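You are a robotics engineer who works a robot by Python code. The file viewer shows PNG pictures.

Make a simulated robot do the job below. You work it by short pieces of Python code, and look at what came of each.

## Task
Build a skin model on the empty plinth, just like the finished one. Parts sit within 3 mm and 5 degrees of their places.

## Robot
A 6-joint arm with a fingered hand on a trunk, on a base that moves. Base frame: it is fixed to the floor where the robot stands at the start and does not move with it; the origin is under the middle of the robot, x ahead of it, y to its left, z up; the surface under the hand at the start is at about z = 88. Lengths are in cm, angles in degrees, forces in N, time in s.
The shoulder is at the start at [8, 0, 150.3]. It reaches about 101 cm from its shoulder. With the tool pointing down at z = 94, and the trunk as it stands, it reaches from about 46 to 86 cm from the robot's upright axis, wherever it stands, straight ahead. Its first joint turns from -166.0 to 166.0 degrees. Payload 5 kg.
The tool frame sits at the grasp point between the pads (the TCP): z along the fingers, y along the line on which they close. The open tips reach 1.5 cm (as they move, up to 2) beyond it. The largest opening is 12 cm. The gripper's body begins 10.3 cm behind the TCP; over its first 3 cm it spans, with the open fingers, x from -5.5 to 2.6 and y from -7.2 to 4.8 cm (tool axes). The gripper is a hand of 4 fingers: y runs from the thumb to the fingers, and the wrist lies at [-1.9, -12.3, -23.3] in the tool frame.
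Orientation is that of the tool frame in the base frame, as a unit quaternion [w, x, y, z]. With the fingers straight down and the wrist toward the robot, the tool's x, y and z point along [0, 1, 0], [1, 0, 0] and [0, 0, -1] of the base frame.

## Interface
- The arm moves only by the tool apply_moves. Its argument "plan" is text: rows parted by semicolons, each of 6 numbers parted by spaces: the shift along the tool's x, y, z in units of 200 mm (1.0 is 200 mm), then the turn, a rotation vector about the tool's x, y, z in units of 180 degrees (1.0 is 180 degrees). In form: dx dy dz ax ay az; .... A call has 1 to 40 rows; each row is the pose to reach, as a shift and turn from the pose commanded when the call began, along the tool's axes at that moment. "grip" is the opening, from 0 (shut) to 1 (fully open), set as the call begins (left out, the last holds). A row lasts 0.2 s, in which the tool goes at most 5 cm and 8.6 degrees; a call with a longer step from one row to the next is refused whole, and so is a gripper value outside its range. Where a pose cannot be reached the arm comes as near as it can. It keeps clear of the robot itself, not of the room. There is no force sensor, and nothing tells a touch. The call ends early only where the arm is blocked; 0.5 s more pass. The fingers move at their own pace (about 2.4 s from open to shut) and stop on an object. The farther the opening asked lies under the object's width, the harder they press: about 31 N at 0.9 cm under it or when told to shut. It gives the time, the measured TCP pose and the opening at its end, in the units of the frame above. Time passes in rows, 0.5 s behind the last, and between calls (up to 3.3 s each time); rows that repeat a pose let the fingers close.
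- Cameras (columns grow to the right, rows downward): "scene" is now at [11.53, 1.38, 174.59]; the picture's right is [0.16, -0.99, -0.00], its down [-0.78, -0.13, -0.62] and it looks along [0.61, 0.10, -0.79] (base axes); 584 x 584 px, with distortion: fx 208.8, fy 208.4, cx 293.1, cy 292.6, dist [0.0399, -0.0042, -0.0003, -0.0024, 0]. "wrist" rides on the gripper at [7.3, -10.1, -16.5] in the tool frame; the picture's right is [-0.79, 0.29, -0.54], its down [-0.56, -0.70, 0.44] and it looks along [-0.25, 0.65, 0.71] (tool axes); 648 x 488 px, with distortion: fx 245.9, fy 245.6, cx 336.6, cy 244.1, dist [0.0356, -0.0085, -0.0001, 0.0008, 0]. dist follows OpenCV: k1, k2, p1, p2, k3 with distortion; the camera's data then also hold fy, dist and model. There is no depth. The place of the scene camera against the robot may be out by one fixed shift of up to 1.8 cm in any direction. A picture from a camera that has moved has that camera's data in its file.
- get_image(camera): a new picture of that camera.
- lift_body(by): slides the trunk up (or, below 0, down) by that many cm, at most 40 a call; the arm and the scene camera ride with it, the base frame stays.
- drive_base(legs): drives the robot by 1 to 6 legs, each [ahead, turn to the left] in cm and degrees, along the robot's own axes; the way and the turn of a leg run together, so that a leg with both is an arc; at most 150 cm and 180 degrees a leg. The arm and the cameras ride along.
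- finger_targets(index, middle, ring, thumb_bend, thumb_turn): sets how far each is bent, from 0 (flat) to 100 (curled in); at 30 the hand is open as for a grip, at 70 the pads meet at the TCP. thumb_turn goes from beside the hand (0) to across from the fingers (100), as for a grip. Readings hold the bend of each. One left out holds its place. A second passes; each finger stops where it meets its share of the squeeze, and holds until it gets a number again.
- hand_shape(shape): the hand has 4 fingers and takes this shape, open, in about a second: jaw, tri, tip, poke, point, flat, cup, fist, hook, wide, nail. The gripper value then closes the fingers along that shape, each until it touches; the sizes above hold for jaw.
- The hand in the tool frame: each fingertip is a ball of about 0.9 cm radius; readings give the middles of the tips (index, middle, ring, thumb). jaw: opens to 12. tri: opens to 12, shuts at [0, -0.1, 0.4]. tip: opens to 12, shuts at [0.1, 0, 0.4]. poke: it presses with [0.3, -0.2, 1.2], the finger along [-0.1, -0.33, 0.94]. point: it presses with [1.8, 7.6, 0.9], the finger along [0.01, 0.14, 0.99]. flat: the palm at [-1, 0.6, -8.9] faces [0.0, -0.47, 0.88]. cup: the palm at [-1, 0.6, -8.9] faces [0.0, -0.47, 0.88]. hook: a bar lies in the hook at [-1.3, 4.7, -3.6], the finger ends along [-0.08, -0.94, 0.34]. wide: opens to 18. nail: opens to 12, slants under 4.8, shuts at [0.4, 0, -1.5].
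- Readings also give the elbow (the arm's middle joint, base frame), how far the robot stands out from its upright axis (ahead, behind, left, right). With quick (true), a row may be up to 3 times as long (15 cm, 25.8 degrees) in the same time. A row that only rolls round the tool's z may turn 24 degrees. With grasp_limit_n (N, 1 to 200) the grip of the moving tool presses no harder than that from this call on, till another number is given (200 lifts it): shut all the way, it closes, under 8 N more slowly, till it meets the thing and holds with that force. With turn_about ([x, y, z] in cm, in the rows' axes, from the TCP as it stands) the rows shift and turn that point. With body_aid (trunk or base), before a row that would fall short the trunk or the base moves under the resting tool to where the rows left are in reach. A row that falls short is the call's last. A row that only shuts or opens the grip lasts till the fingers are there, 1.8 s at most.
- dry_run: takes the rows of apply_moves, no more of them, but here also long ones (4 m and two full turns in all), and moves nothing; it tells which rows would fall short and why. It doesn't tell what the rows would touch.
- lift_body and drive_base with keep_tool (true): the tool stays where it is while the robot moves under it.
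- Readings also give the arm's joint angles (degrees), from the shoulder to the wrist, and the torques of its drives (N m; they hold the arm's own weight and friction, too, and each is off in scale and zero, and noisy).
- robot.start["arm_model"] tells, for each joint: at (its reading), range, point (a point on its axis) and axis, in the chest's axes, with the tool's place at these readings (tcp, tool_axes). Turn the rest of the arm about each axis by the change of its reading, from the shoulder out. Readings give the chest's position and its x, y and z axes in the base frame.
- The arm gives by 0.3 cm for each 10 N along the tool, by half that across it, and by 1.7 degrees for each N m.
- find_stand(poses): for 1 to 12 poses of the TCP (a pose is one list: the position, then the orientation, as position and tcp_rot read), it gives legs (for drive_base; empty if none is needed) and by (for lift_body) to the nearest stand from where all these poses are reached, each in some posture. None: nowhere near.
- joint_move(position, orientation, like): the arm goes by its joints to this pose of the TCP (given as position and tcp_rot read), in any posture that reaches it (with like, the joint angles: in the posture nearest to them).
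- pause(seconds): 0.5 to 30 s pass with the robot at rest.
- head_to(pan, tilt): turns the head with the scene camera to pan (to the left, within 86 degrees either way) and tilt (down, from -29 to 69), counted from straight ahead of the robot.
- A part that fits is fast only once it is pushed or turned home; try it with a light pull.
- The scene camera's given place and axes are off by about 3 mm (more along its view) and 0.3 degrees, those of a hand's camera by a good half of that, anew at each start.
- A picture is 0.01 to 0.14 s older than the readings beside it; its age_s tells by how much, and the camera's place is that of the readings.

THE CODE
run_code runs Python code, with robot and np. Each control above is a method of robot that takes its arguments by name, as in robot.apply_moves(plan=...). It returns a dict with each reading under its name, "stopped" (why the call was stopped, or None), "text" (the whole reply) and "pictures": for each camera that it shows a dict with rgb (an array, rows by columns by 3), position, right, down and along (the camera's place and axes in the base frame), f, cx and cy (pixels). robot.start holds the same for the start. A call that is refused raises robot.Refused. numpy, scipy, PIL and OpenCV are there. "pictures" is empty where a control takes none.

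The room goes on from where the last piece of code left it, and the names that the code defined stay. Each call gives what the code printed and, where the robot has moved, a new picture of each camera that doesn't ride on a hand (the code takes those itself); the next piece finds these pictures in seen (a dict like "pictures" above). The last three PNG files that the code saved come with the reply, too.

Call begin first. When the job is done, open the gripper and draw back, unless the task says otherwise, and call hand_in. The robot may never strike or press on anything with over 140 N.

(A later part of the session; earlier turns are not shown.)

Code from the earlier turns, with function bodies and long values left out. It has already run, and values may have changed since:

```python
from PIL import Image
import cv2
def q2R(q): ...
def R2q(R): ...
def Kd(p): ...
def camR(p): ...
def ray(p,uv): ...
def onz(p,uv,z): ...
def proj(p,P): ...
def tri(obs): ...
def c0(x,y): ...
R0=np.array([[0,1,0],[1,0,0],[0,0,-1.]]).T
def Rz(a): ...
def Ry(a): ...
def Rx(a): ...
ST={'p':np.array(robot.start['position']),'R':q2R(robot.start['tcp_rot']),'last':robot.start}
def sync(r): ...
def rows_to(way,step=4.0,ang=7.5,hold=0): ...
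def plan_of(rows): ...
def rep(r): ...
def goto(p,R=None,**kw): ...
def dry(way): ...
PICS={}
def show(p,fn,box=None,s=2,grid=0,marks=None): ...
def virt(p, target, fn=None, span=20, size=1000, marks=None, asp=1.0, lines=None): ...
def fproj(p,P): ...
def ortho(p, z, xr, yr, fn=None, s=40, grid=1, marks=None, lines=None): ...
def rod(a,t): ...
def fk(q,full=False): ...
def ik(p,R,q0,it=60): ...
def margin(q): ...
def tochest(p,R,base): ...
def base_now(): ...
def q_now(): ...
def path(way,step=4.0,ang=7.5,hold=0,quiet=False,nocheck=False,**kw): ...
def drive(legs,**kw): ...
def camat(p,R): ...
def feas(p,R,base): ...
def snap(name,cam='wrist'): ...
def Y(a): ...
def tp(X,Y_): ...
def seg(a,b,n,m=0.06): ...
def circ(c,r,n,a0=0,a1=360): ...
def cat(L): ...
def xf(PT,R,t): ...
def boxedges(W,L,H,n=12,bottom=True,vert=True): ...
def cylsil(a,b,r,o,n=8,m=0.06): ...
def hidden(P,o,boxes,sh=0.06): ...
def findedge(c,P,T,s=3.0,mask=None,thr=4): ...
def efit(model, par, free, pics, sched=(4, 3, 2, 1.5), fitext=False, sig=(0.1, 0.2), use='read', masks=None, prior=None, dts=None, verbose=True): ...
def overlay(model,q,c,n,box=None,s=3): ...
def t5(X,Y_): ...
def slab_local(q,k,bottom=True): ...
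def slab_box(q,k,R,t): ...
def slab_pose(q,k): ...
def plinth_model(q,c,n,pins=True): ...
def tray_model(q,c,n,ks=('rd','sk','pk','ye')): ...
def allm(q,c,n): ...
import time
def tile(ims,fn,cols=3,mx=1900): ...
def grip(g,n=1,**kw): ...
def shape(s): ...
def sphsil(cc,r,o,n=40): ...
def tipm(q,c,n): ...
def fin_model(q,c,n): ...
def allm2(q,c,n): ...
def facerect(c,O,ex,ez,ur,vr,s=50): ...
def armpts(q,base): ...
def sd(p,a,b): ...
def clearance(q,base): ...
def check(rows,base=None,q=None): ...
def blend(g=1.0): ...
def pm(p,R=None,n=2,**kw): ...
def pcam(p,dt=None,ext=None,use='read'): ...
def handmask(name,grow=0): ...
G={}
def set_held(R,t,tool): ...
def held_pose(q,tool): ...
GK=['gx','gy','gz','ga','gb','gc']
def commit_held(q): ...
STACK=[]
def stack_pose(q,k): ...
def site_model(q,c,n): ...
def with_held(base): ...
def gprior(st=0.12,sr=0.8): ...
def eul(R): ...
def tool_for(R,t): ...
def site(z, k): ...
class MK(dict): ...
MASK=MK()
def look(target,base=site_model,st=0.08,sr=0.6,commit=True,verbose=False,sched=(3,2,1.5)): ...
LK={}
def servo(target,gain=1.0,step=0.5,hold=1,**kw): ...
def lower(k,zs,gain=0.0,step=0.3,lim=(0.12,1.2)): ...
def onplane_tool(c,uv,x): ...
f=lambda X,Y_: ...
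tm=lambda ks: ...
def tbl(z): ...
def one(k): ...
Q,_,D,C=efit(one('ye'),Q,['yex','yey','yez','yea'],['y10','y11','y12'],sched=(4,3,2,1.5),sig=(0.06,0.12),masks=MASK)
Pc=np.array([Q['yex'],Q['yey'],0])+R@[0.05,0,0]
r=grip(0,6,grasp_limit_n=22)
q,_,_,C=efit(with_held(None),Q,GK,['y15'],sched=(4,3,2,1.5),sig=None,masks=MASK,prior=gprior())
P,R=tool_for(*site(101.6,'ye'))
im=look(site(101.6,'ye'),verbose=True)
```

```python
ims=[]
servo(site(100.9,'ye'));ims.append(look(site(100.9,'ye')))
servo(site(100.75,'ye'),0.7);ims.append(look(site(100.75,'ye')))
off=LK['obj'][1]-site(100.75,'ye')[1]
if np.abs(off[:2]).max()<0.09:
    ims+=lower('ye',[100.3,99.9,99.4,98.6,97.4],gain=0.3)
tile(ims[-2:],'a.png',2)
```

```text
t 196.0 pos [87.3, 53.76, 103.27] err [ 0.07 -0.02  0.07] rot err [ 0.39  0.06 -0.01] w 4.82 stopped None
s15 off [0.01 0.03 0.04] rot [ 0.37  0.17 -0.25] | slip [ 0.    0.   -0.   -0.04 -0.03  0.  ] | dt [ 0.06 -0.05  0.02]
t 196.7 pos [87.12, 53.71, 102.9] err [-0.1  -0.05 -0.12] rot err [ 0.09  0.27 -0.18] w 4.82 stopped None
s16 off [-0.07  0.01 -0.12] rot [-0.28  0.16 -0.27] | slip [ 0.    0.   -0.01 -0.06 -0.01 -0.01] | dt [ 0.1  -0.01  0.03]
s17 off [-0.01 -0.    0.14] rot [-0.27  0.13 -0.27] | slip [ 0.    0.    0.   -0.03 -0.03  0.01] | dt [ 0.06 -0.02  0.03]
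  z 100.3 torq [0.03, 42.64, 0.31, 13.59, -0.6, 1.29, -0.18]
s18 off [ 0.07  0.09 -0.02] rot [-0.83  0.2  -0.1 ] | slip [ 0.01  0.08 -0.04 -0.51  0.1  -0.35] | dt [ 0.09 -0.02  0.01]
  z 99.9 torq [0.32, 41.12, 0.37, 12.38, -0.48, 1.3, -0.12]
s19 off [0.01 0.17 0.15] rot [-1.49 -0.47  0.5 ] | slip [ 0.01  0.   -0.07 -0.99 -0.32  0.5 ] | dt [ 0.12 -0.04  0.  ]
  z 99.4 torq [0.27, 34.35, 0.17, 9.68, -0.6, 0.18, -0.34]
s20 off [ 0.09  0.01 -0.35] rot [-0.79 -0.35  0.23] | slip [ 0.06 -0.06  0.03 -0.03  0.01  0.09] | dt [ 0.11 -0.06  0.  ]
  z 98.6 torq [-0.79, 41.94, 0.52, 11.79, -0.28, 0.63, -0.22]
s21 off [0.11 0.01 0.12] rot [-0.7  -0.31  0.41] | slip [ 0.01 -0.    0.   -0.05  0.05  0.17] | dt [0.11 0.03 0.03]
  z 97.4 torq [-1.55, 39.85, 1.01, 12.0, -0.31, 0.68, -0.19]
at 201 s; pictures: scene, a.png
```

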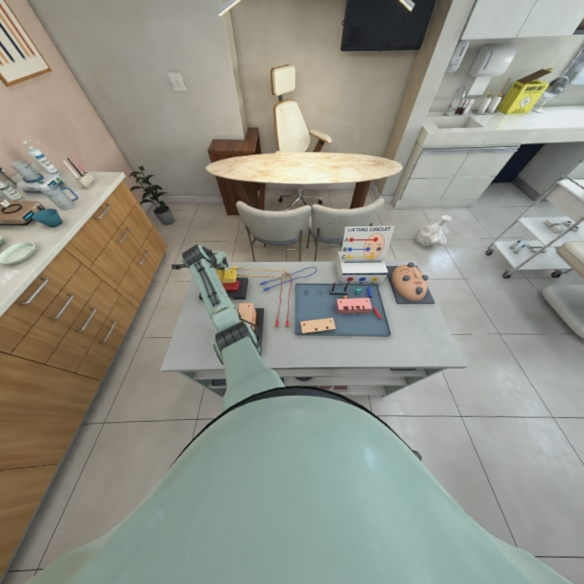

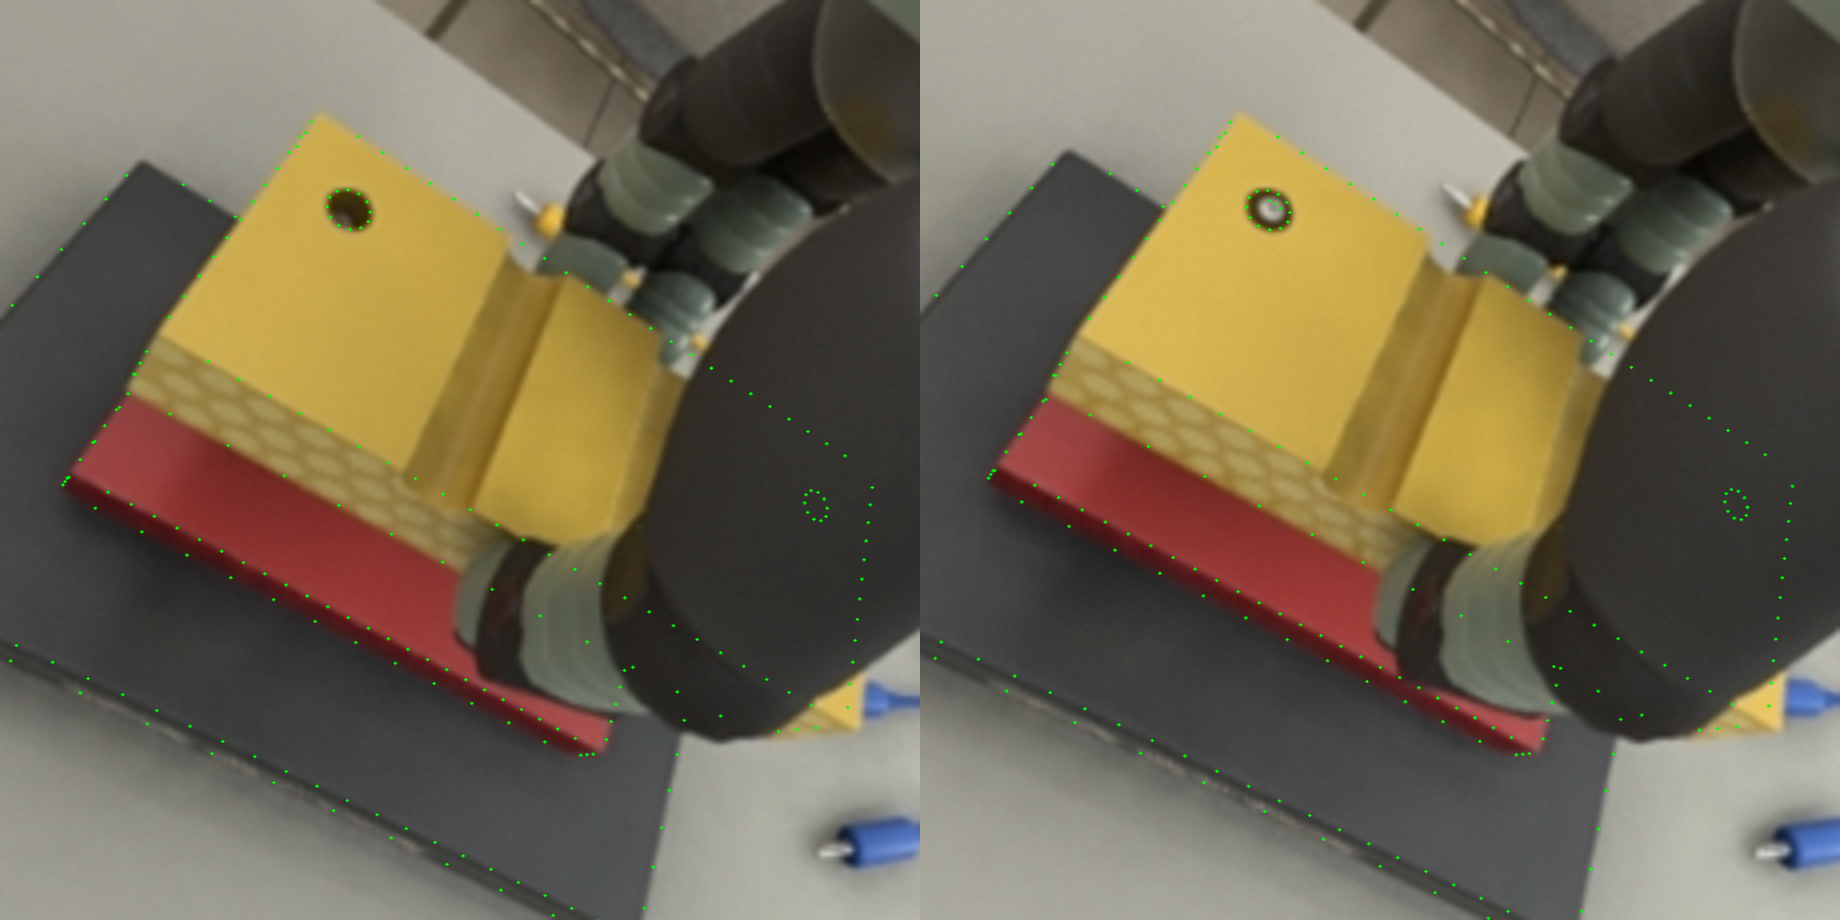

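```python
ims=lower('ye',[96.2,94.8,93.5,92.7,92.4],gain=0.5,step=0.4)
tile(ims[-2:],'a.png',2);print(ST['last']['fingertips'])
```

```text
s22 off [ 0.1  -0.04  0.09] rot [-0.21 -0.07  0.23] | slip [ 0.   -0.01  0.03 -0.04 -0.08  0.18] | dt [ 0.03 -0.03  0.03]
  z 96.2 torq [-1.22, 37.08, 0.21, 10.77, -0.16, 0.22, -0.22]
s23 off [ 0.09 -0.   -0.05] rot [-0.42 -0.25  0.53] | slip [ 0.   -0.    0.01 -0.2  -0.05  0.19] | dt [ 0.03 -0.01 -0.06]
  z 94.8 torq [-1.67, 36.75, 0.79, 11.7, 0.13, 0.14, -0.19]
s24 off [0.07 0.03 0.14] rot [-0.77 -0.17  0.47] | slip [-0.01 -0.   -0.02 -0.29 -0.01  0.25] | dt [ 0.06 -0.03 -0.06]
  z 93.5 torq [-1.78, 37.19, 0.49, 11.15, 0.13, 0.05, -0.17]
s25 off [ 0.05  0.05 -0.08] rot [-0.88 -0.45  0.64] | slip [ 0.02  0.02 -0.02 -0.5  -0.11  0.49] | dt [ 0.12  0.05 -0.08]
  z 92.7 torq [-1.84, 38.1, 0.57, 11.2, 0.17, 0.2, -0.12]
s26 off [ 0.04  0.   -0.06] rot [-0.57 -0.19  0.27] | slip [-0.02 -0.    0.03 -0.2  -0.16 -0.13] | dt [ 0.06 -0.06 -0.  ]
  z 92.4 torq [-0.95, 36.95, 0.78, 11.52, -0.01, 0.11, -0.05]
[[1.07, 3.22, 0.5], [-1.14, 3.42, 0.42], [-3.27, -0.46, -7.82], [-0.1, -3.58, 0.39]]
at 206 s; pictures: scene, a.png
```

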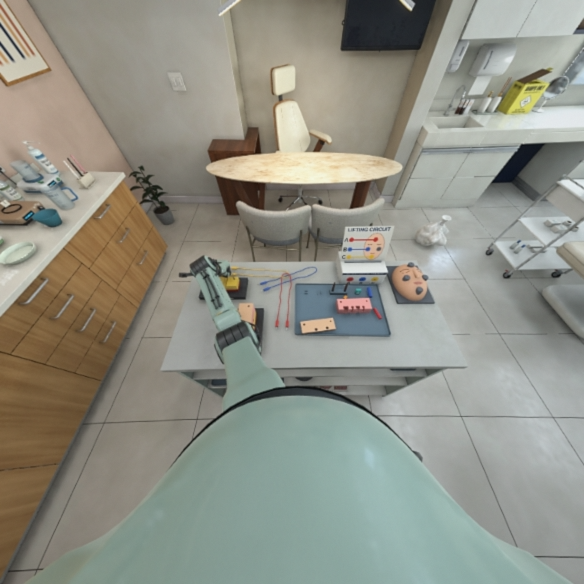

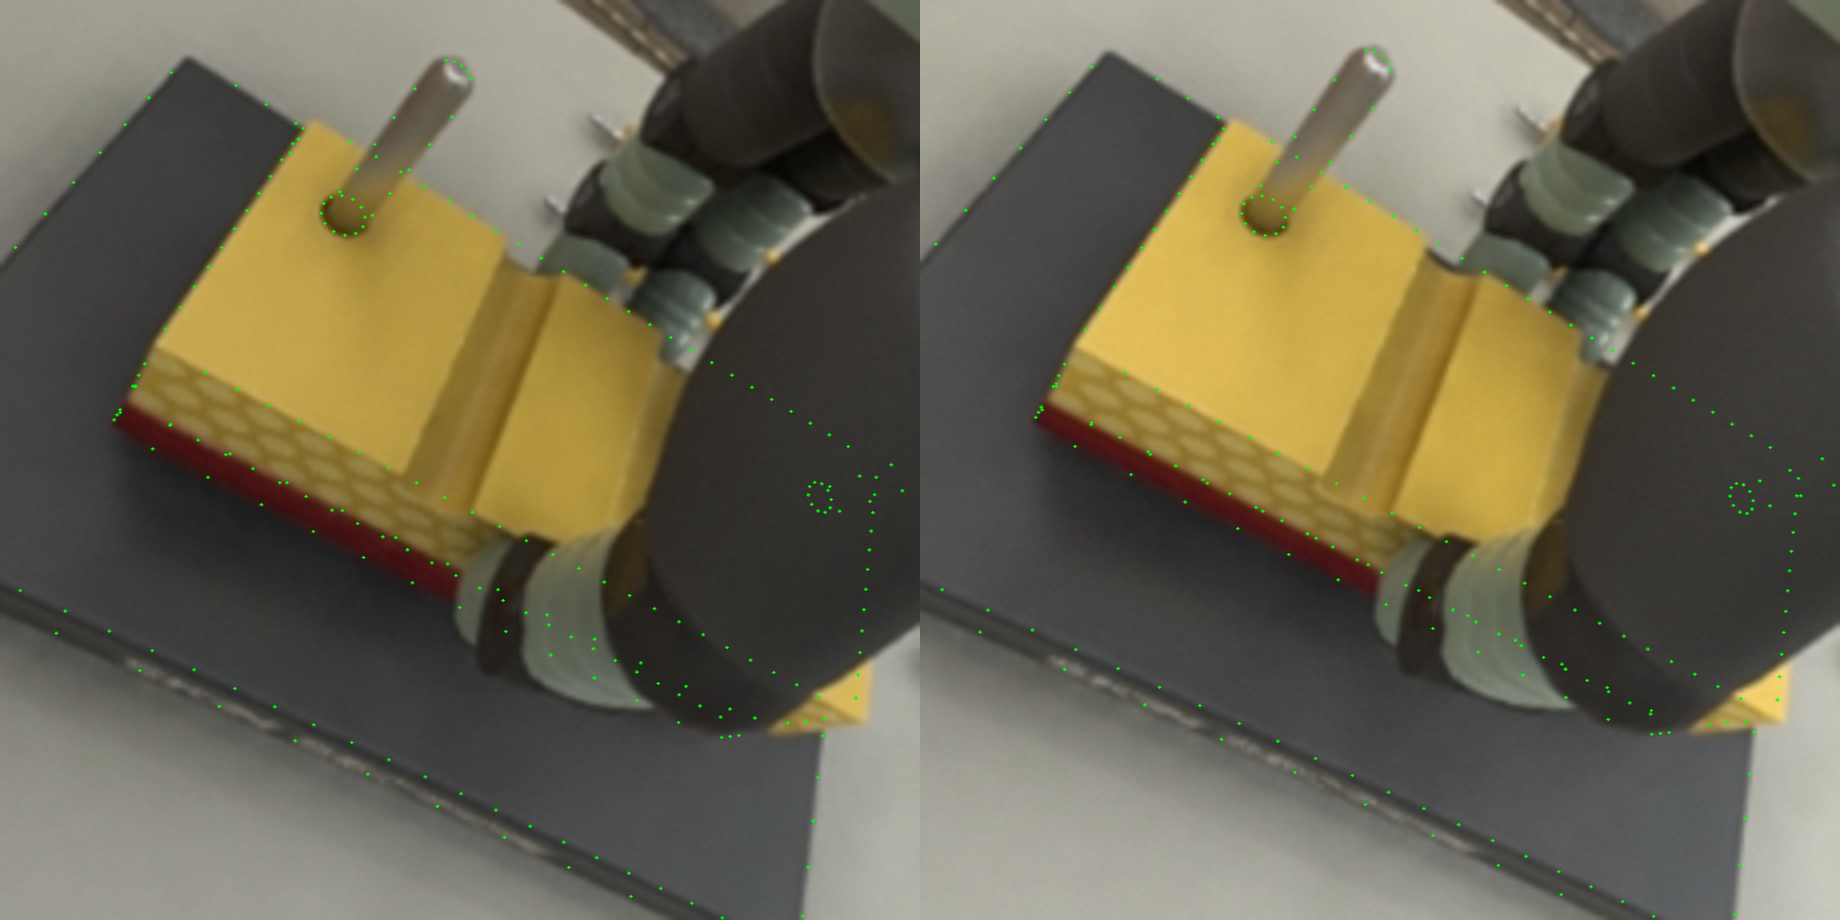

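```python
r=grip(7.6/12,5);print(r['fingertips'],r['width']);rep(r)
goto(ST['p']+[0,0,10],None,step=2);blend()
goto([84,47,104],Y(-4));snap('c2')
goto([81,55,104],Y(-35));snap('c3')
STACK[:]=['rd','ye']
Q,_,D,C=efit(site_model,Q,['yedx','yedy','yedz','yeda'],['c2','c3'],sched=(3,2,1.5),sig=(0.08,0.15),masks=MASK)
tile([overlay(site_model,Q,C[n],n,None,3.6) for n in('c2','c3')],'a.png',2)
```

```text
[[1.05, 4.75, 0.51], [-1.1, 4.68, 0.48], [-3.3, -0.86, -6.55], [-0.02, -4.81, 0.43]] 7.65
t 207.8 pos [86.84, 53.66, 94.67] err [-0.13 -0.03  0.04] rot err [-0.02  0.04 -0.07] w 7.65 stopped None
t 209.2 pos [86.79, 53.7, 104.63] err [-0.18  0.01 -0.  ] rot err [-0.02  0.04 -0.07] w 7.65 stopped None
t 210.1 pos [84.43, 46.95, 103.88] err [ 0.43 -0.05 -0.12] rot err [ 0.48 -0.18  0.19] w 7.65 stopped None
t 211.5 pos [81.22, 54.99, 103.92] err [ 0.22 -0.01 -0.08] rot err [-0.21  0.15 -0.08] w 7.65 stopped None
yedx=-0.04(0.02) yedy=-0.06(0.01) yedz=0.15(0.03) yeda=0.05(0.11)
c2 248 mad 0.16 [ 0.   -0.06  0.1  -0.01 -0.01 -0.02]
c3 259 mad 0.21 [ 0.06 -0.01  0.05 -0.03 -0.03 -0.03]
at 211 s; pictures: scene, a.png
```

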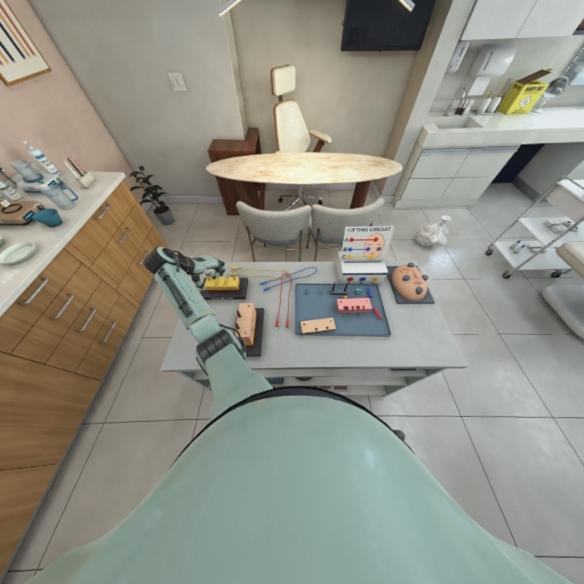

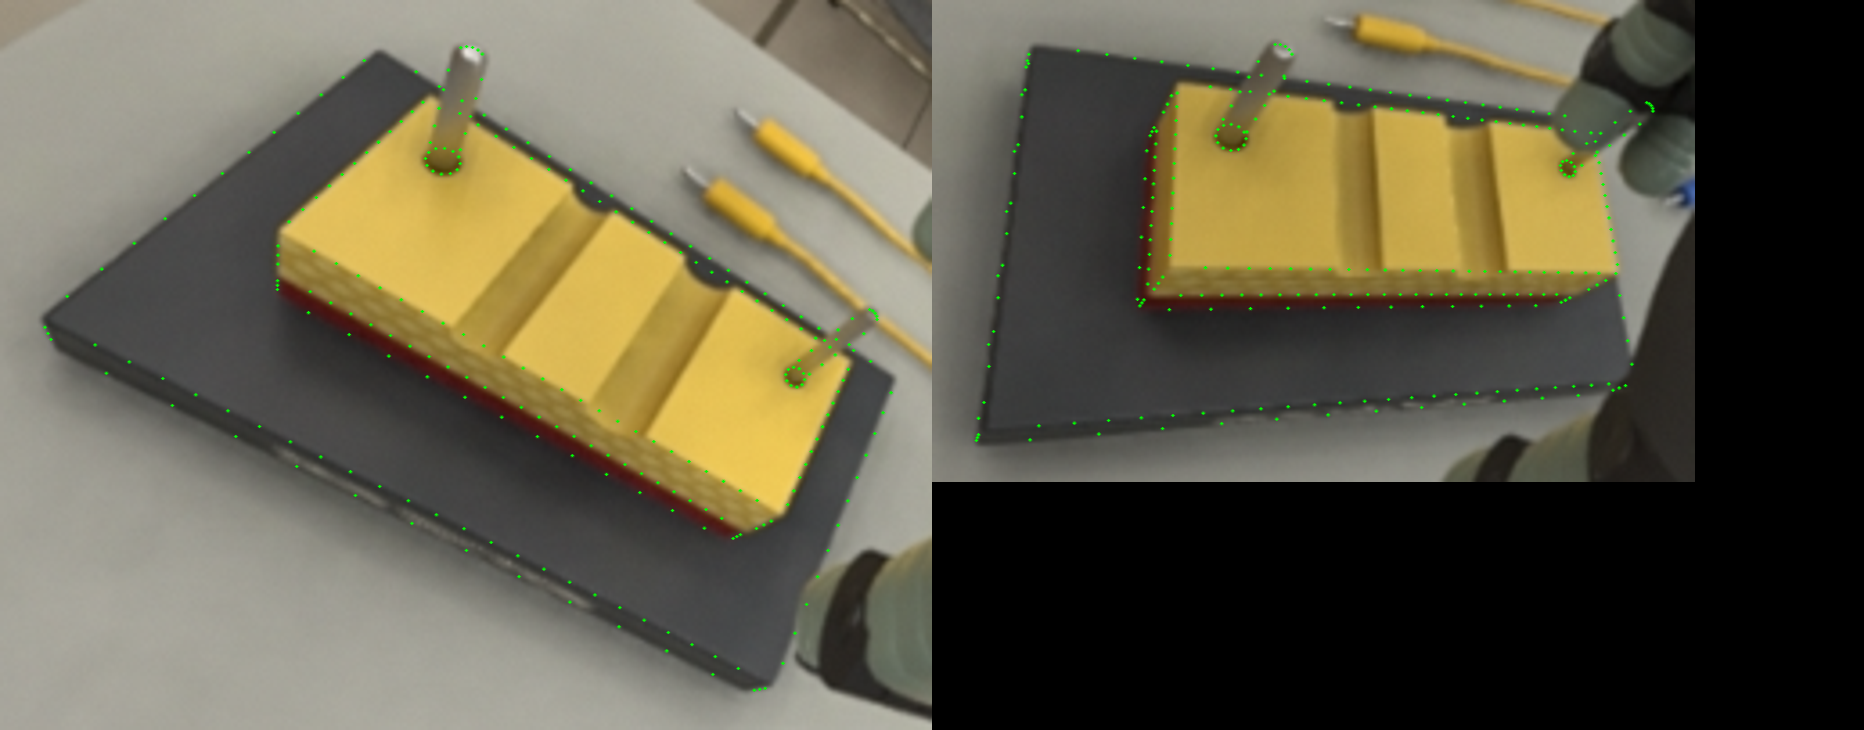

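```python
path([([84,46,111],Y(-4)),([80,25,110],None),([72,-12,104],None)]);blend()
goto([72,-21,99.5],Y(-4));snap('v1')
goto([72,-13,100],Y(-50));snap('v2')
goto([66,-22,98],Y(10));snap('v3')
goto([72,-3,102],Y(-65));snap('v4')
tile([show(n,None,(100,80,420,400),2.9) for n in('v1','v2','v3','v4')],'a.png',2)
```

```text
t 216.2 pos [72.22, -12.11, 103.87] err [ 0.22 -0.11 -0.13] rot err [0.   0.   0.19] w 7.65 stopped None
t 217.4 pos [71.88, -20.92, 99.52] err [-0.12  0.08  0.02] rot err [0.   0.   0.19] w 7.65 stopped None
t 219.3 pos [72.2, -12.9, 100.09] err [0.2  0.1  0.09] rot err [-0.1  -0.4  -0.23] w 7.65 stopped None
t 221.3 pos [66.21, -21.95, 97.87] err [ 0.21  0.05 -0.13] rot err [ 0.18 -0.15  0.07] w 7.65 stopped None
t 223.7 pos [72.07, -2.76, 102.06] err [0.07 0.24 0.06] rot err [ 0.    0.   -0.18] w 7.65 stopped None
at 224 s; pictures: scene, a.png
```

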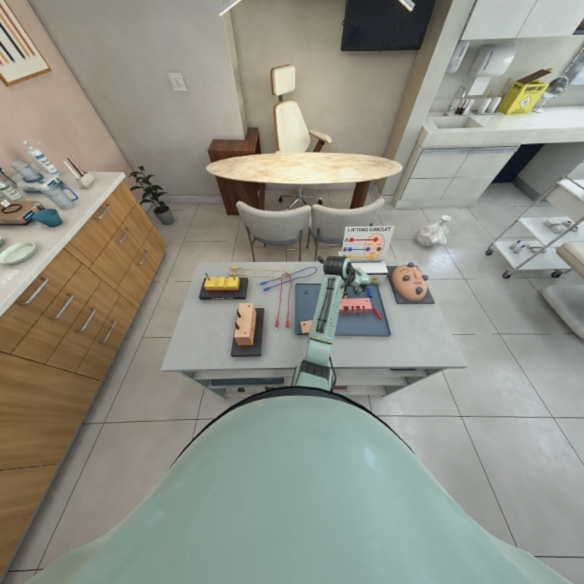

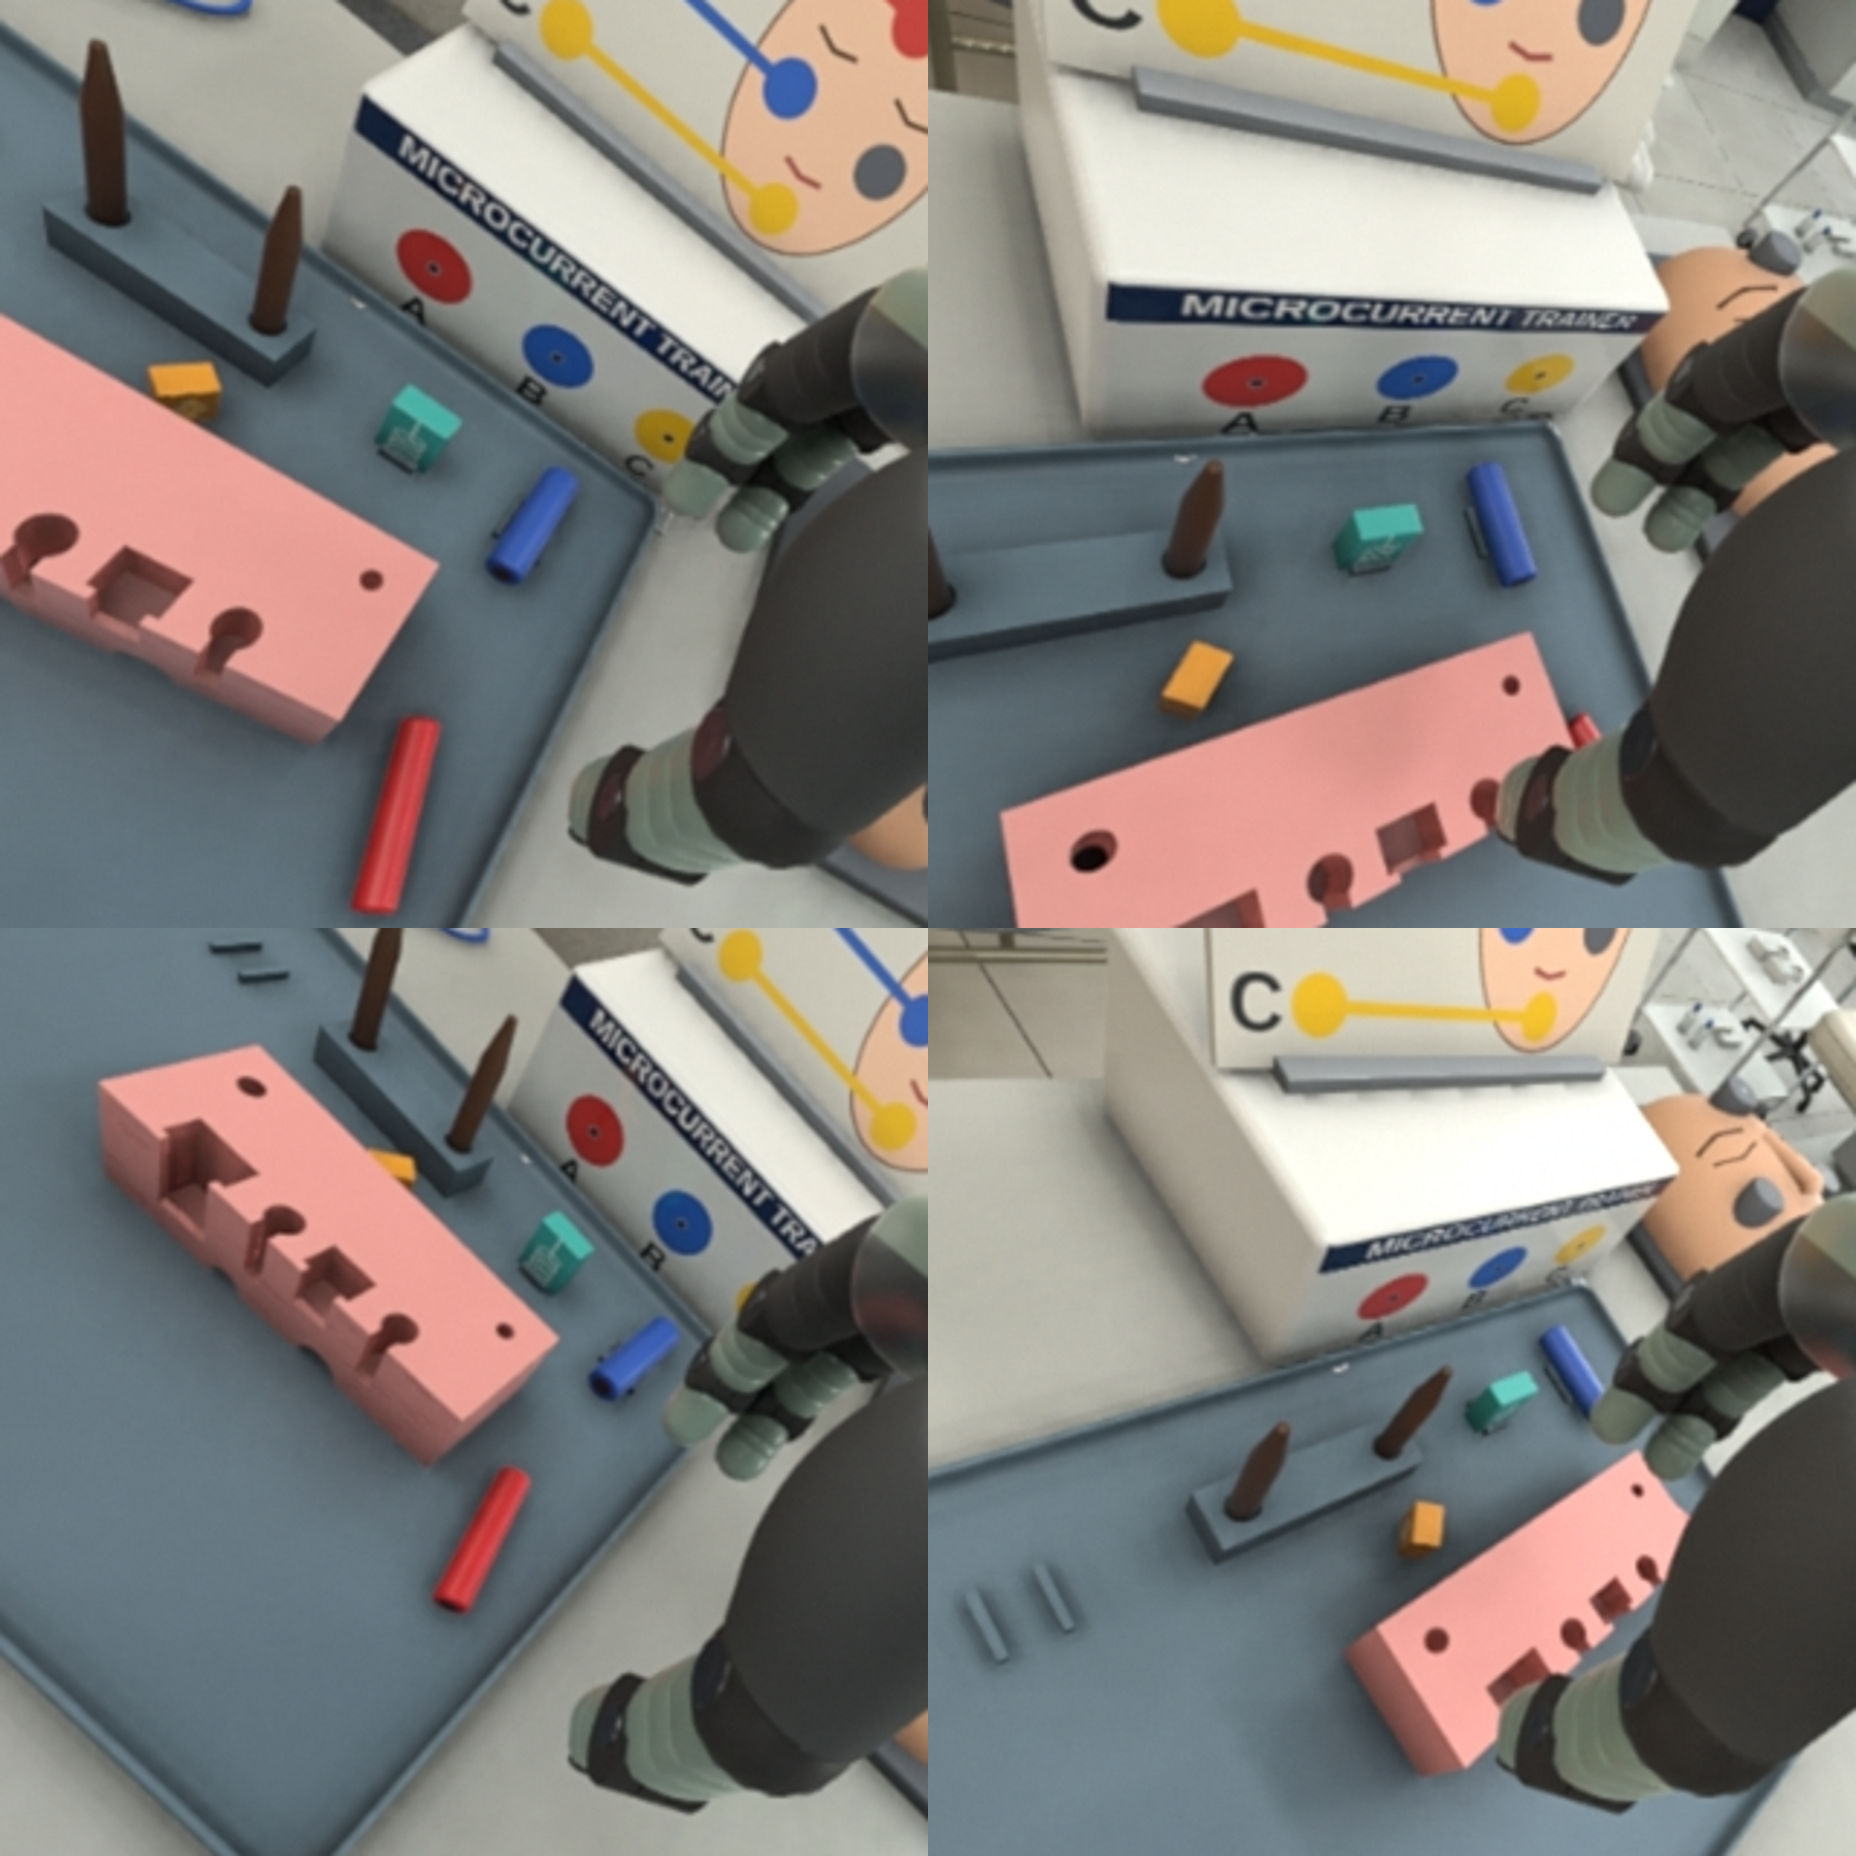

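```python
def rod_local(L,r,o):
    E=[cylsil([-L/2,0,0],[L/2,0,0],r,o,10)]
    for sx in(-1,1):
        a=np.radians(np.arange(0,360,24));P=np.c_[np.full(len(a),sx*L/2),r*np.cos(a),r*np.sin(a)];T=np.c_[0*a,-np.sin(a),np.cos(a)]
        vis=(sx*(o[0]-sx*L/2)>0)|(((o-P)*np.c_[0*a,np.cos(a),np.sin(a)]).sum(1)>0)
        P[~vis]=o+np.array([0,0,50.]) # parked out of sight
        E.append((P,T))
    return cat(E)
def rodfn(k):
    return lambda q,c,R,t:(xf(rod_local(q[k+'L'],q[k+'r'],R.T@(c['position']-t)),R,t),[])
def blockfn(k):
    return lambda q,c,R,t:(xf(boxedges(q[k+'W'],q[k+'L'],q[k+'H'],n=3),R,t),[(R,t,[-q[k+'W']/2,-q[k+'L']/2,-q[k+'H']],[q[k+'W']/2,q[k+'L']/2,0])])
def small_pose(q,k):
    return Rz(q[k+'a']),np.array([q[k+'x'],q[k+'y'],q['tz']+(q[k+'r'] if k in('rv','bv') else q[k+'H'])+q.get(k+'dz',0)])
def pockets(q):
    E=[]
    for k in('tp','op'):
        x0,x1,y0,y1=q[k+'x0'],q[k+'x1'],q[k+'y']-q[k+'w']/2,q[k+'y']+q[k+'w']/2
        E+=[seg((x1,y0,0),(x1,y1,0),6,.15),seg((x0,y0,0),(x1,y0,0),4,.2),seg((x0,y1,0),(x1,y1,0),4,.2)]
        E+=[seg((x0,y0,0),(x0,y0+0.3,0),1,.5),seg((x0,y1,0),(x0,y1-0.3,0),1,.5)]
    for y in('ay1','ay2'): E.append(circ((q['ax'],q[y],0),q['br'],10,-130,150))
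    return cat(E)
_sl=slab_local
def slab_local(q,k,bottom=True):
    PT=_sl(q,k,bottom)
    if k=='pk': PT=cat([PT,pockets(q)])
    if k=='ye': PT=cat([PT]+[seg((-2.8,y,0),(2.8,y,0),6) for y in(q['g1y']-q['g1r'],q['g1y']+q['g1r'],q['g2y']-q['g2r'],q['g2y']+q['g2r'])])
    return PT
def small_model(ks,slabs=('pk',)):
    def m(q,c,n):
        E=[];B=[]
        if slabs: P,T,B=tray_model(q,c,n,slabs);E=[(P,T)]
        for k in ks:
            PT,b=(rodfn if k in('rv','bv') else blockfn)(k)(q,c,*small_pose(q,k));E.append(PT);B=B+b
        return (*cat(E),B)
    return m
def tv(X,Y_): return (100+((X%928)+.5)/2.9-.5,80+((Y_%928)+.5)/2.9-.5)
cm={n:pcam(PICS[n]) for n in('v1','v2','v3','v4')}
T_=lambda **o:tri([(cm[n],tv(*xy)) for n,xy in o.items()])
print('box TL',T_(v1=(363,93),v2=(1110,279),v3=(574,970),v4=(1324,1241)))
print('box TR',T_(v2=(1668,308),v4=(1679,1168)))
print('sign foot L',T_(v1=(465,20),v2=(1047,62),v4=(1214,1067)))
print('tray corner',T_(v1=(660,510),v2=(1555,428),v4=(1588,1290)))
print('blue near',T_(v1=(503,573),v3=(602,1387)))
print('red near',T_(v1=(374,906),v3=(451,1604)),'far',T_(v1=(420,722),v3=(513,1477)))
print('org top',[onz(cm['v2'],tv(*xy),90.45)[0] for xy in[(1198,641),(1233,654),(1195,699),(1163,684)]])
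print('teal top',[onz(cm['v1'],tv(*xy),91.6)[0] for xy in[(409,385),(461,420),(444,441),(392,405)]])
print('blue far',onz(cm['v2'],tv(1483,468),89.9),onz(cm['v2'],tv(1520,578),89.9))
print('sign top',tri([(pcam(PICS['m1']),(763/2,100/2)),(pcam(PICS['y8']),(743/1.4,0))]),tri([(pcam(PICS['m1']),(950/2,300/2)),(pcam(PICS['y8']),(851/1.4,119/1.4))]))
```

```text
box TL (array([86.09, -4.45, 97.42]), [array([ 1.2, -0.9]), array([-2.4,  1.6]), array([1.2, 0.2]), array([0.4, 1.2])])
box TR (array([ 84.66, -25.82,  97.62]), [array([ 0.1, -0.3]), array([-0.1,  0.3])])
sign foot L (array([93.43, -4.79, 97.79]), [array([ 0.9, -0.8]), array([-0.1,  1.4]), array([-0.2,  0.3])])
tray corner (array([ 83.12, -23.2 ,  89.37]), [array([0.1, 0.1]), array([-0.8,  1. ]), array([ 0.4, -0.9])])
blue near (array([ 76.12, -17.56,  89.43]), [array([-0.4, -0. ]), array([0.3, 0.1])])
red near (array([ 64.5 , -18.57,  89.25]), [array([-0.2,  0. ]), array([0.2, 0. ])]) far (array([ 69.74, -17.28,  89.31]), [array([-0.5,  0. ]), array([0.4, 0.1])])
org top [array([77.55, -5.25, 90.45]), array([76.79, -6.06, 90.45]), array([75.81, -4.72, 90.45]), array([76.57, -4.05, 90.45])]
teal top [array([ 80.22, -10.73,  91.6 ]), array([ 80.05, -13.05,  91.6 ]), array([ 78.78, -12.94,  91.6 ]), array([ 79.01, -10.67,  91.6 ])]
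blue far [[ 81.65 -18.04  89.9 ]] [[ 76.23 -17.51  89.9 ]]
sign top (array([105.38,  -6.26, 113.4 ]), [array([ 8.3, -0.8]), array([-9.4,  0.9])]) (array([ 96.89, -26.82, 113.98]), [array([-0.2,  0. ]), array([ 0.2, -0. ])])
at 224 s; pictures: none, as the robot has not moved
```

```python
Q.update(rvx=67.12,rvy=-17.93,rva=13.8,rvL=5.5,rvr=.62,bvx=78.85,bvy=-17.75,bva=-4.5,bvL=5.5,bvr=.8,
 tgx=79.5,tgy=-11.85,tga=-4,tgW=1.25,tgL=2.3,tgH=2.9,ogx=76.68,ogy=-5.02,oga=-44,ogW=1.05,ogL=1.7,ogH=1.75,
 tpx0=-2.5,tpx1=-1.2,tpy=4.2,tpw=2.5,opx0=-2.5,opx1=-1.3,opy=-1.25,opw=1.9,br=.6,g1y=2.2,g1r=.68,g2y=-2.0,g2r=.86,pkx=70.96,pky=-7.46,pka=-2.64)
mdl=small_model(['rv','bv','tg','og'])
free=[k+s for k in('rv','bv') for s in'xyaLr']+[k+s for k in('tg','og') for s in'xyaWLH']+['tpx0','tpx1','tpy','tpw','opx0','opx1','opy','opw','br','pkx','pky','pka','tz']
t0=time.time()
Q,_,D,C=efit(mdl,Q,free,['v1','v2','v3','v4'],sched=(2.5,2,1.5),sig=(0.06,0.12),masks=MASK)
tile([overlay(mdl,Q,C[n],n,b,4.6) for n,b in[('v1',(100,190,310,400)),('v2',(120,200,330,410)),('v3',(120,110,330,320)),('v4',(180,180,390,390))]],'a.png',2)
print(time.time()-t0)
```

```text
rvx=67.13(0.03) rvy=-17.98(0.03) rva=13.13(0.33) rvL=5.43(0.03) rvr=0.64(0.01) bvx=78.88(0.04) bvy=-17.84(0.04) bva=-5.29(0.36) bvL=5.43(0.04) bvr=0.83(0.01) tgx=79.50(0.04) tgy=-11.87(0.04) tga=-5.22(0.79) tgW=1.18(0.02) tgL=2.37(0.03) tgH=3.13(0.03) ogx=76.61(0.04) ogy=-5.03(0.03) oga=-43.10(0.99) ogW=1.32(0.03) ogL=1.22(0.02) ogH=1.97(0.04) tpx0=-2.82(0.02) tpx1=-1.22(0.01) tpy=4.21(0.01) tpw=2.49(0.02) opx0=-2.81(0.02) opx1=-1.22(0.01) opy=-1.20(0.01) opw=1.87(0.02) br=0.59(0.01) pkx=71.17(0.03) pky=-7.34(0.03) pka=-2.69(0.08) tz=88.66(0.04)
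v1 297 mad 0.09 [ 0.02 -0.02  0.03  0.09  0.01 -0.  ]
v2 250 mad 0.12 [-0.03  0.08 -0.08 -0.03  0.02  0.05]
v3 299 mad 0.11 [-0.02 -0.08  0.08  0.05 -0.02 -0.  ]
v4 223 mad 0.14 [ 0.03  0.03 -0.03 -0.    0.03 -0.05]
Traceback (most recent call last):
  File "code48", line 9, in <module>
    tile([overlay(mdl,Q,C[n],n,b,4.6) for n,b in[('v1',(100,190,310,400)),('v2',(120,200,330,410)),('v3',(120,110,330,320)),('v4',(180,180,390,390))]],'a.png',2)
          ~~~~~~~^^^^^^^^^^^^^^^^^^^^
  File "code19", line 97, in overlay
    for u,v in uv: cv2.circle(im,(int(round(((u-box[0]+.5)*s-.5)*16)),int(round(((v-box[1]+.5)*s-.5)*16))),16,(0,255,0),-1,cv2.LINE_AA,4)
                   ~~~~~~~~~~^^^^^^^^^^^^^^^^^^^^^^^^^^^^^^^^^^^^^^^^^^^^^^^^^^^^^^^^^^^^^^^^^^^^^^^^^^^^^^^^^^^^^^^^^^^^^^^^^^^^^^^^^^^^
cv2.error: OpenCV(4.12.0) :-1: error: (-5:Bad argument) in function 'circle'
> Overload resolution failed:
>  - Can't parse 'center'. Sequence item with index 0 has a wrong type
>  - Can't parse 'center'. Sequence item with index 0 has a wrong type
at 224 s; pictures: none, as the robot has not moved
```

```python
def overlay(model,q,c,n,box=None,s=3):
    P,T,B=model(q,c,n);v=~hidden(P,c['position'],B);uv=fproj(c,P[v]);uv=uv[(np.abs(uv)<2000).all(1)&(((P[v]-c['position'])@np.array(c['along']))>2)]
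    if box is None: box=(max(uv[:,0].min()-12,0),max(uv[:,1].min()-12,0),min(uv[:,0].max()+12,648),min(uv[:,1].max()+12,488))
    box=tuple(int(round(b)) for b in box)
    im=np.array(show(c,None,box,s))
    for u,v in uv: cv2.circle(im,(int(round(((u-box[0]+.5)*s-.5)*16)),int(round(((v-box[1]+.5)*s-.5)*16))),16,(0,255,0),-1,cv2.LINE_AA,4)
    return im
CV=C
def around(c,P,h=22):
    u,v=fproj(c,np.array([P],float))[0];return (u-h,v-h,u+h,v+h)
ims=[]
for P in([76.6,-5,89.7],[79.5,-11.9,90.2],[68.9,-8.5,92.8]):
    for n in('v1','v2','v3','v4'): ims.append(overlay(mdl,Q,CV[n],n,around(CV[n],P,26),9))
tile(ims,'a.png',4)
```

```text
at 224 s; pictures: a.png
```

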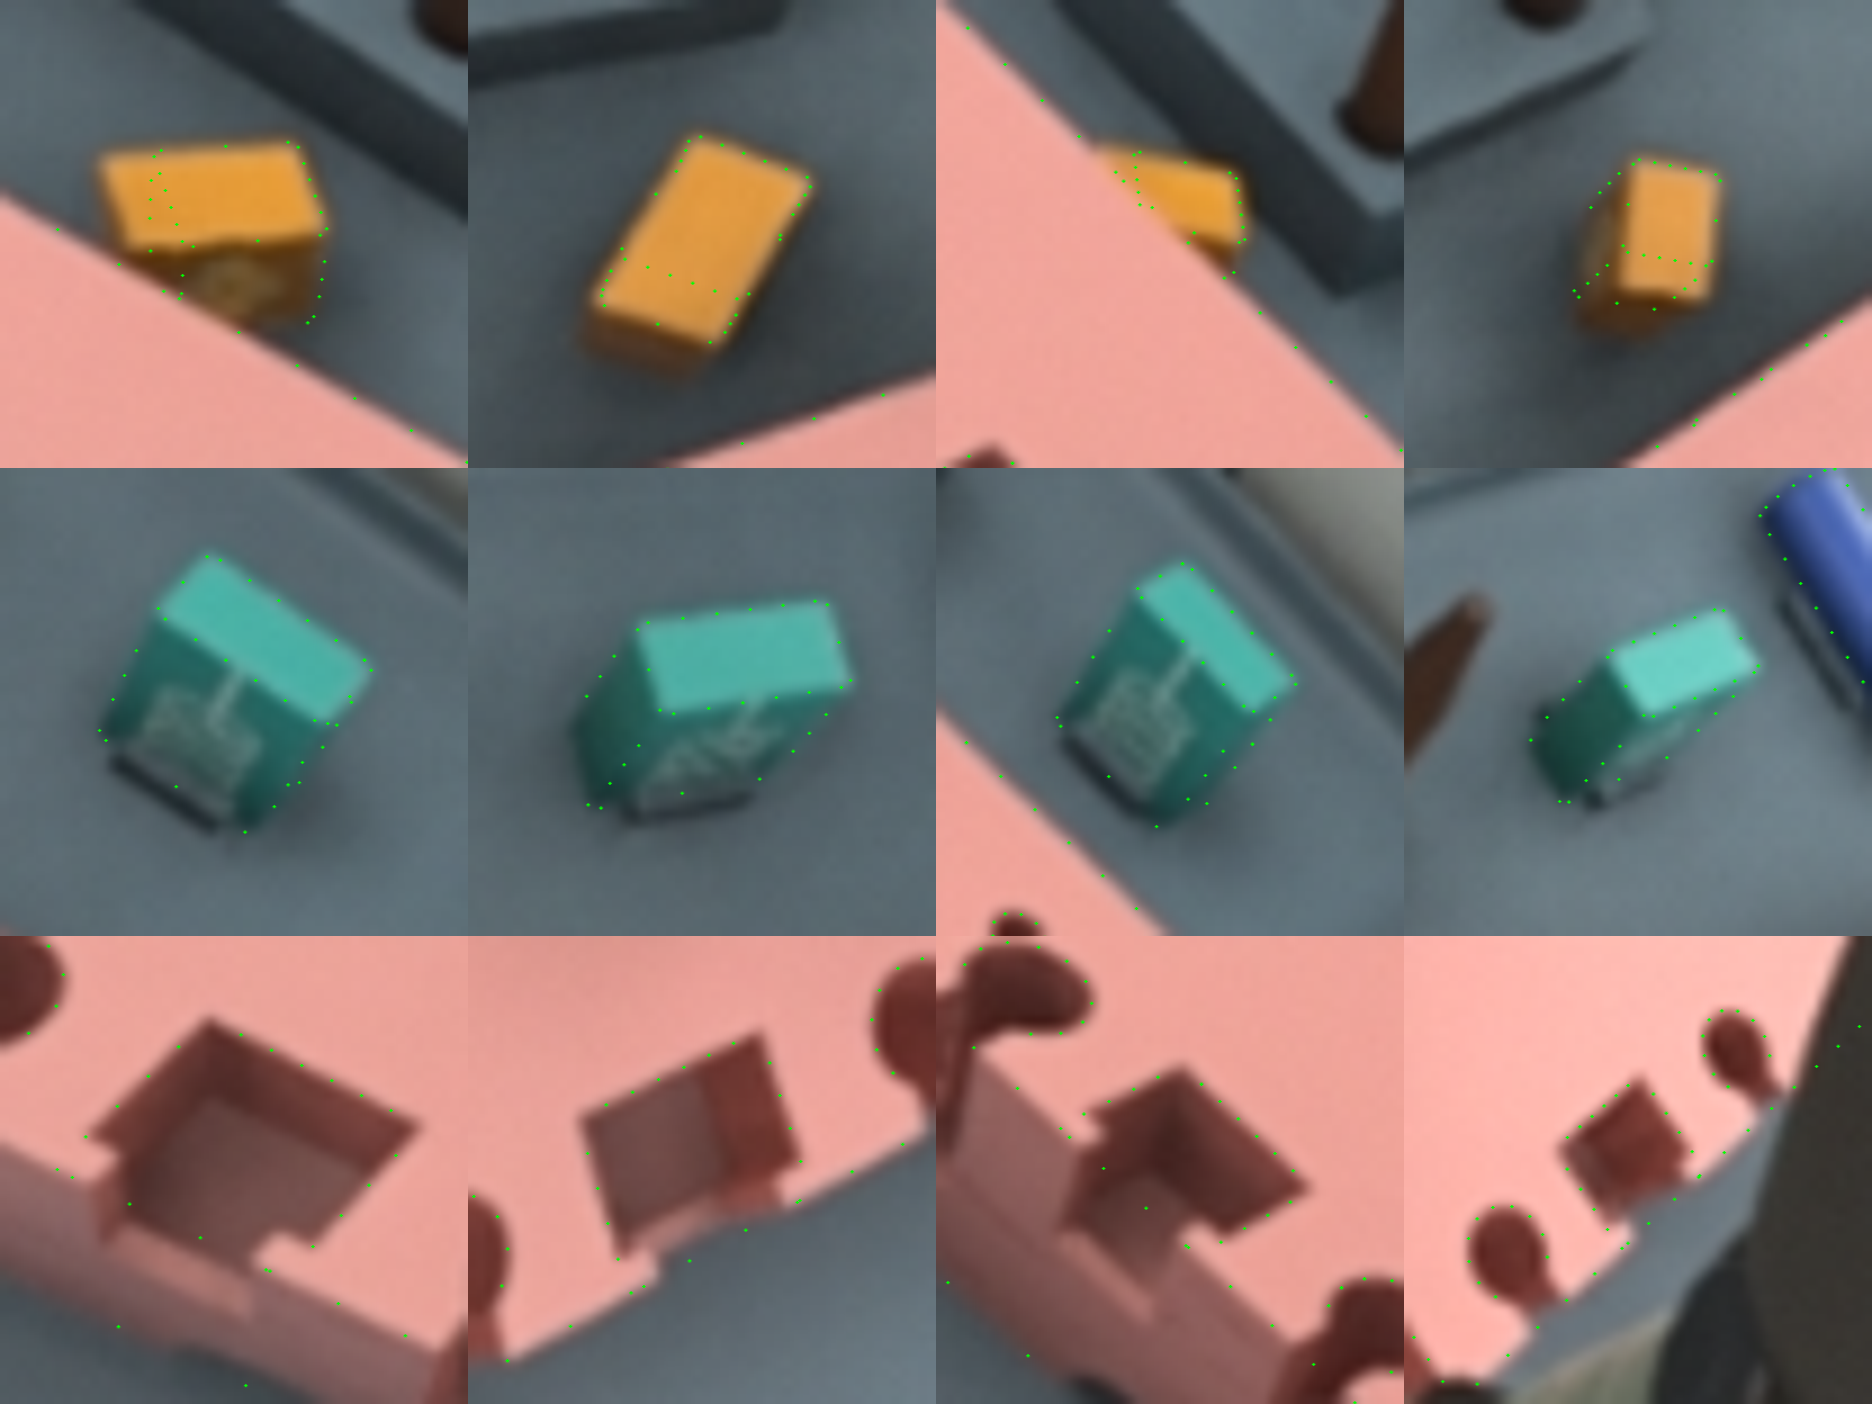

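```python
Q.update(ogx=76.65,ogy=-5.0,oga=43,ogW=1.1,ogL=1.7,ogH=2.0,tpx0=-2.5,opx0=-2.5)
o=np.array([onz(CV['v2'],(tv(*xy)),90.63)[0] for xy in[(1198,641),(1233,654),(1195,699),(1163,684)]]);print(o);Q.update(ogx=o[:,0].mean(),ogy=o[:,1].mean())
d=(o[0]+o[1]-o[2]-o[3]);print(np.degrees(np.arctan2(d[1],d[0])))
```

```text
[[77.45 -5.12 90.63]
 [76.7  -5.93 90.63]
 [75.73 -4.6  90.63]
 [76.48 -3.94 90.63]]
-52.23359484693367
at 224 s; pictures: none, as the robot has not moved
```

```python
goto([68,-12,103],Y(-10));shape('tip');r=grip(6.6/12,3);print(r['fingertips'],r['width']);blend()
R=Y(Q['rva']);Pc=np.array([Q['rvx'],Q['rvy'],0])
goto(Pc+[0,0,97],R);blend();pm(Pc+[0,0,92.5],R);snap('rv1')
mdl=small_model(['rv','bv'])
Q,_,D,C=efit(mdl,Q,['rvx','rvy','rva'],['rv1'],sched=(3,2,1.5),sig=(0.06,0.12),masks=MASK)
print(C['rv1']['tool'][0])
Image.fromarray(overlay(mdl,Q,C['rv1'],'rv1',(220,190,430,400),5)).save('a.png')
```

```text
t 225.9 pos [68.03, -11.97, 103.01] err [0.03 0.03 0.01] rot err [ 0.05 -0.41 -0.23] w 7.65 stopped None
[[0.14, 4.28, 0.49], [-1.27, -0.53, -5.61], [-3.35, -0.86, -6.47], [-0.02, -4.35, 0.4]] 6.52
t 230.1 pos [67.08, -18.2, 96.92] err [-0.05 -0.22 -0.08] rot err [ 0.2   0.43 -0.22] w 6.53 stopped None
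t 232.2 pos [67.18, -17.99, 92.44] err [ 0.05 -0.01 -0.06] rot err [-0.12 -0.34  0.51] w 6.53 stopped None
rvx=67.11(0.03) rvy=-17.99(0.02) rva=13.44(0.47)
rv1 196 mad 0.09 [ 0.04  0.03  0.02  0.08 -0.   -0.02]
[ 67.2  -17.94  92.52]
at 232 s; pictures: scene, a.png
```

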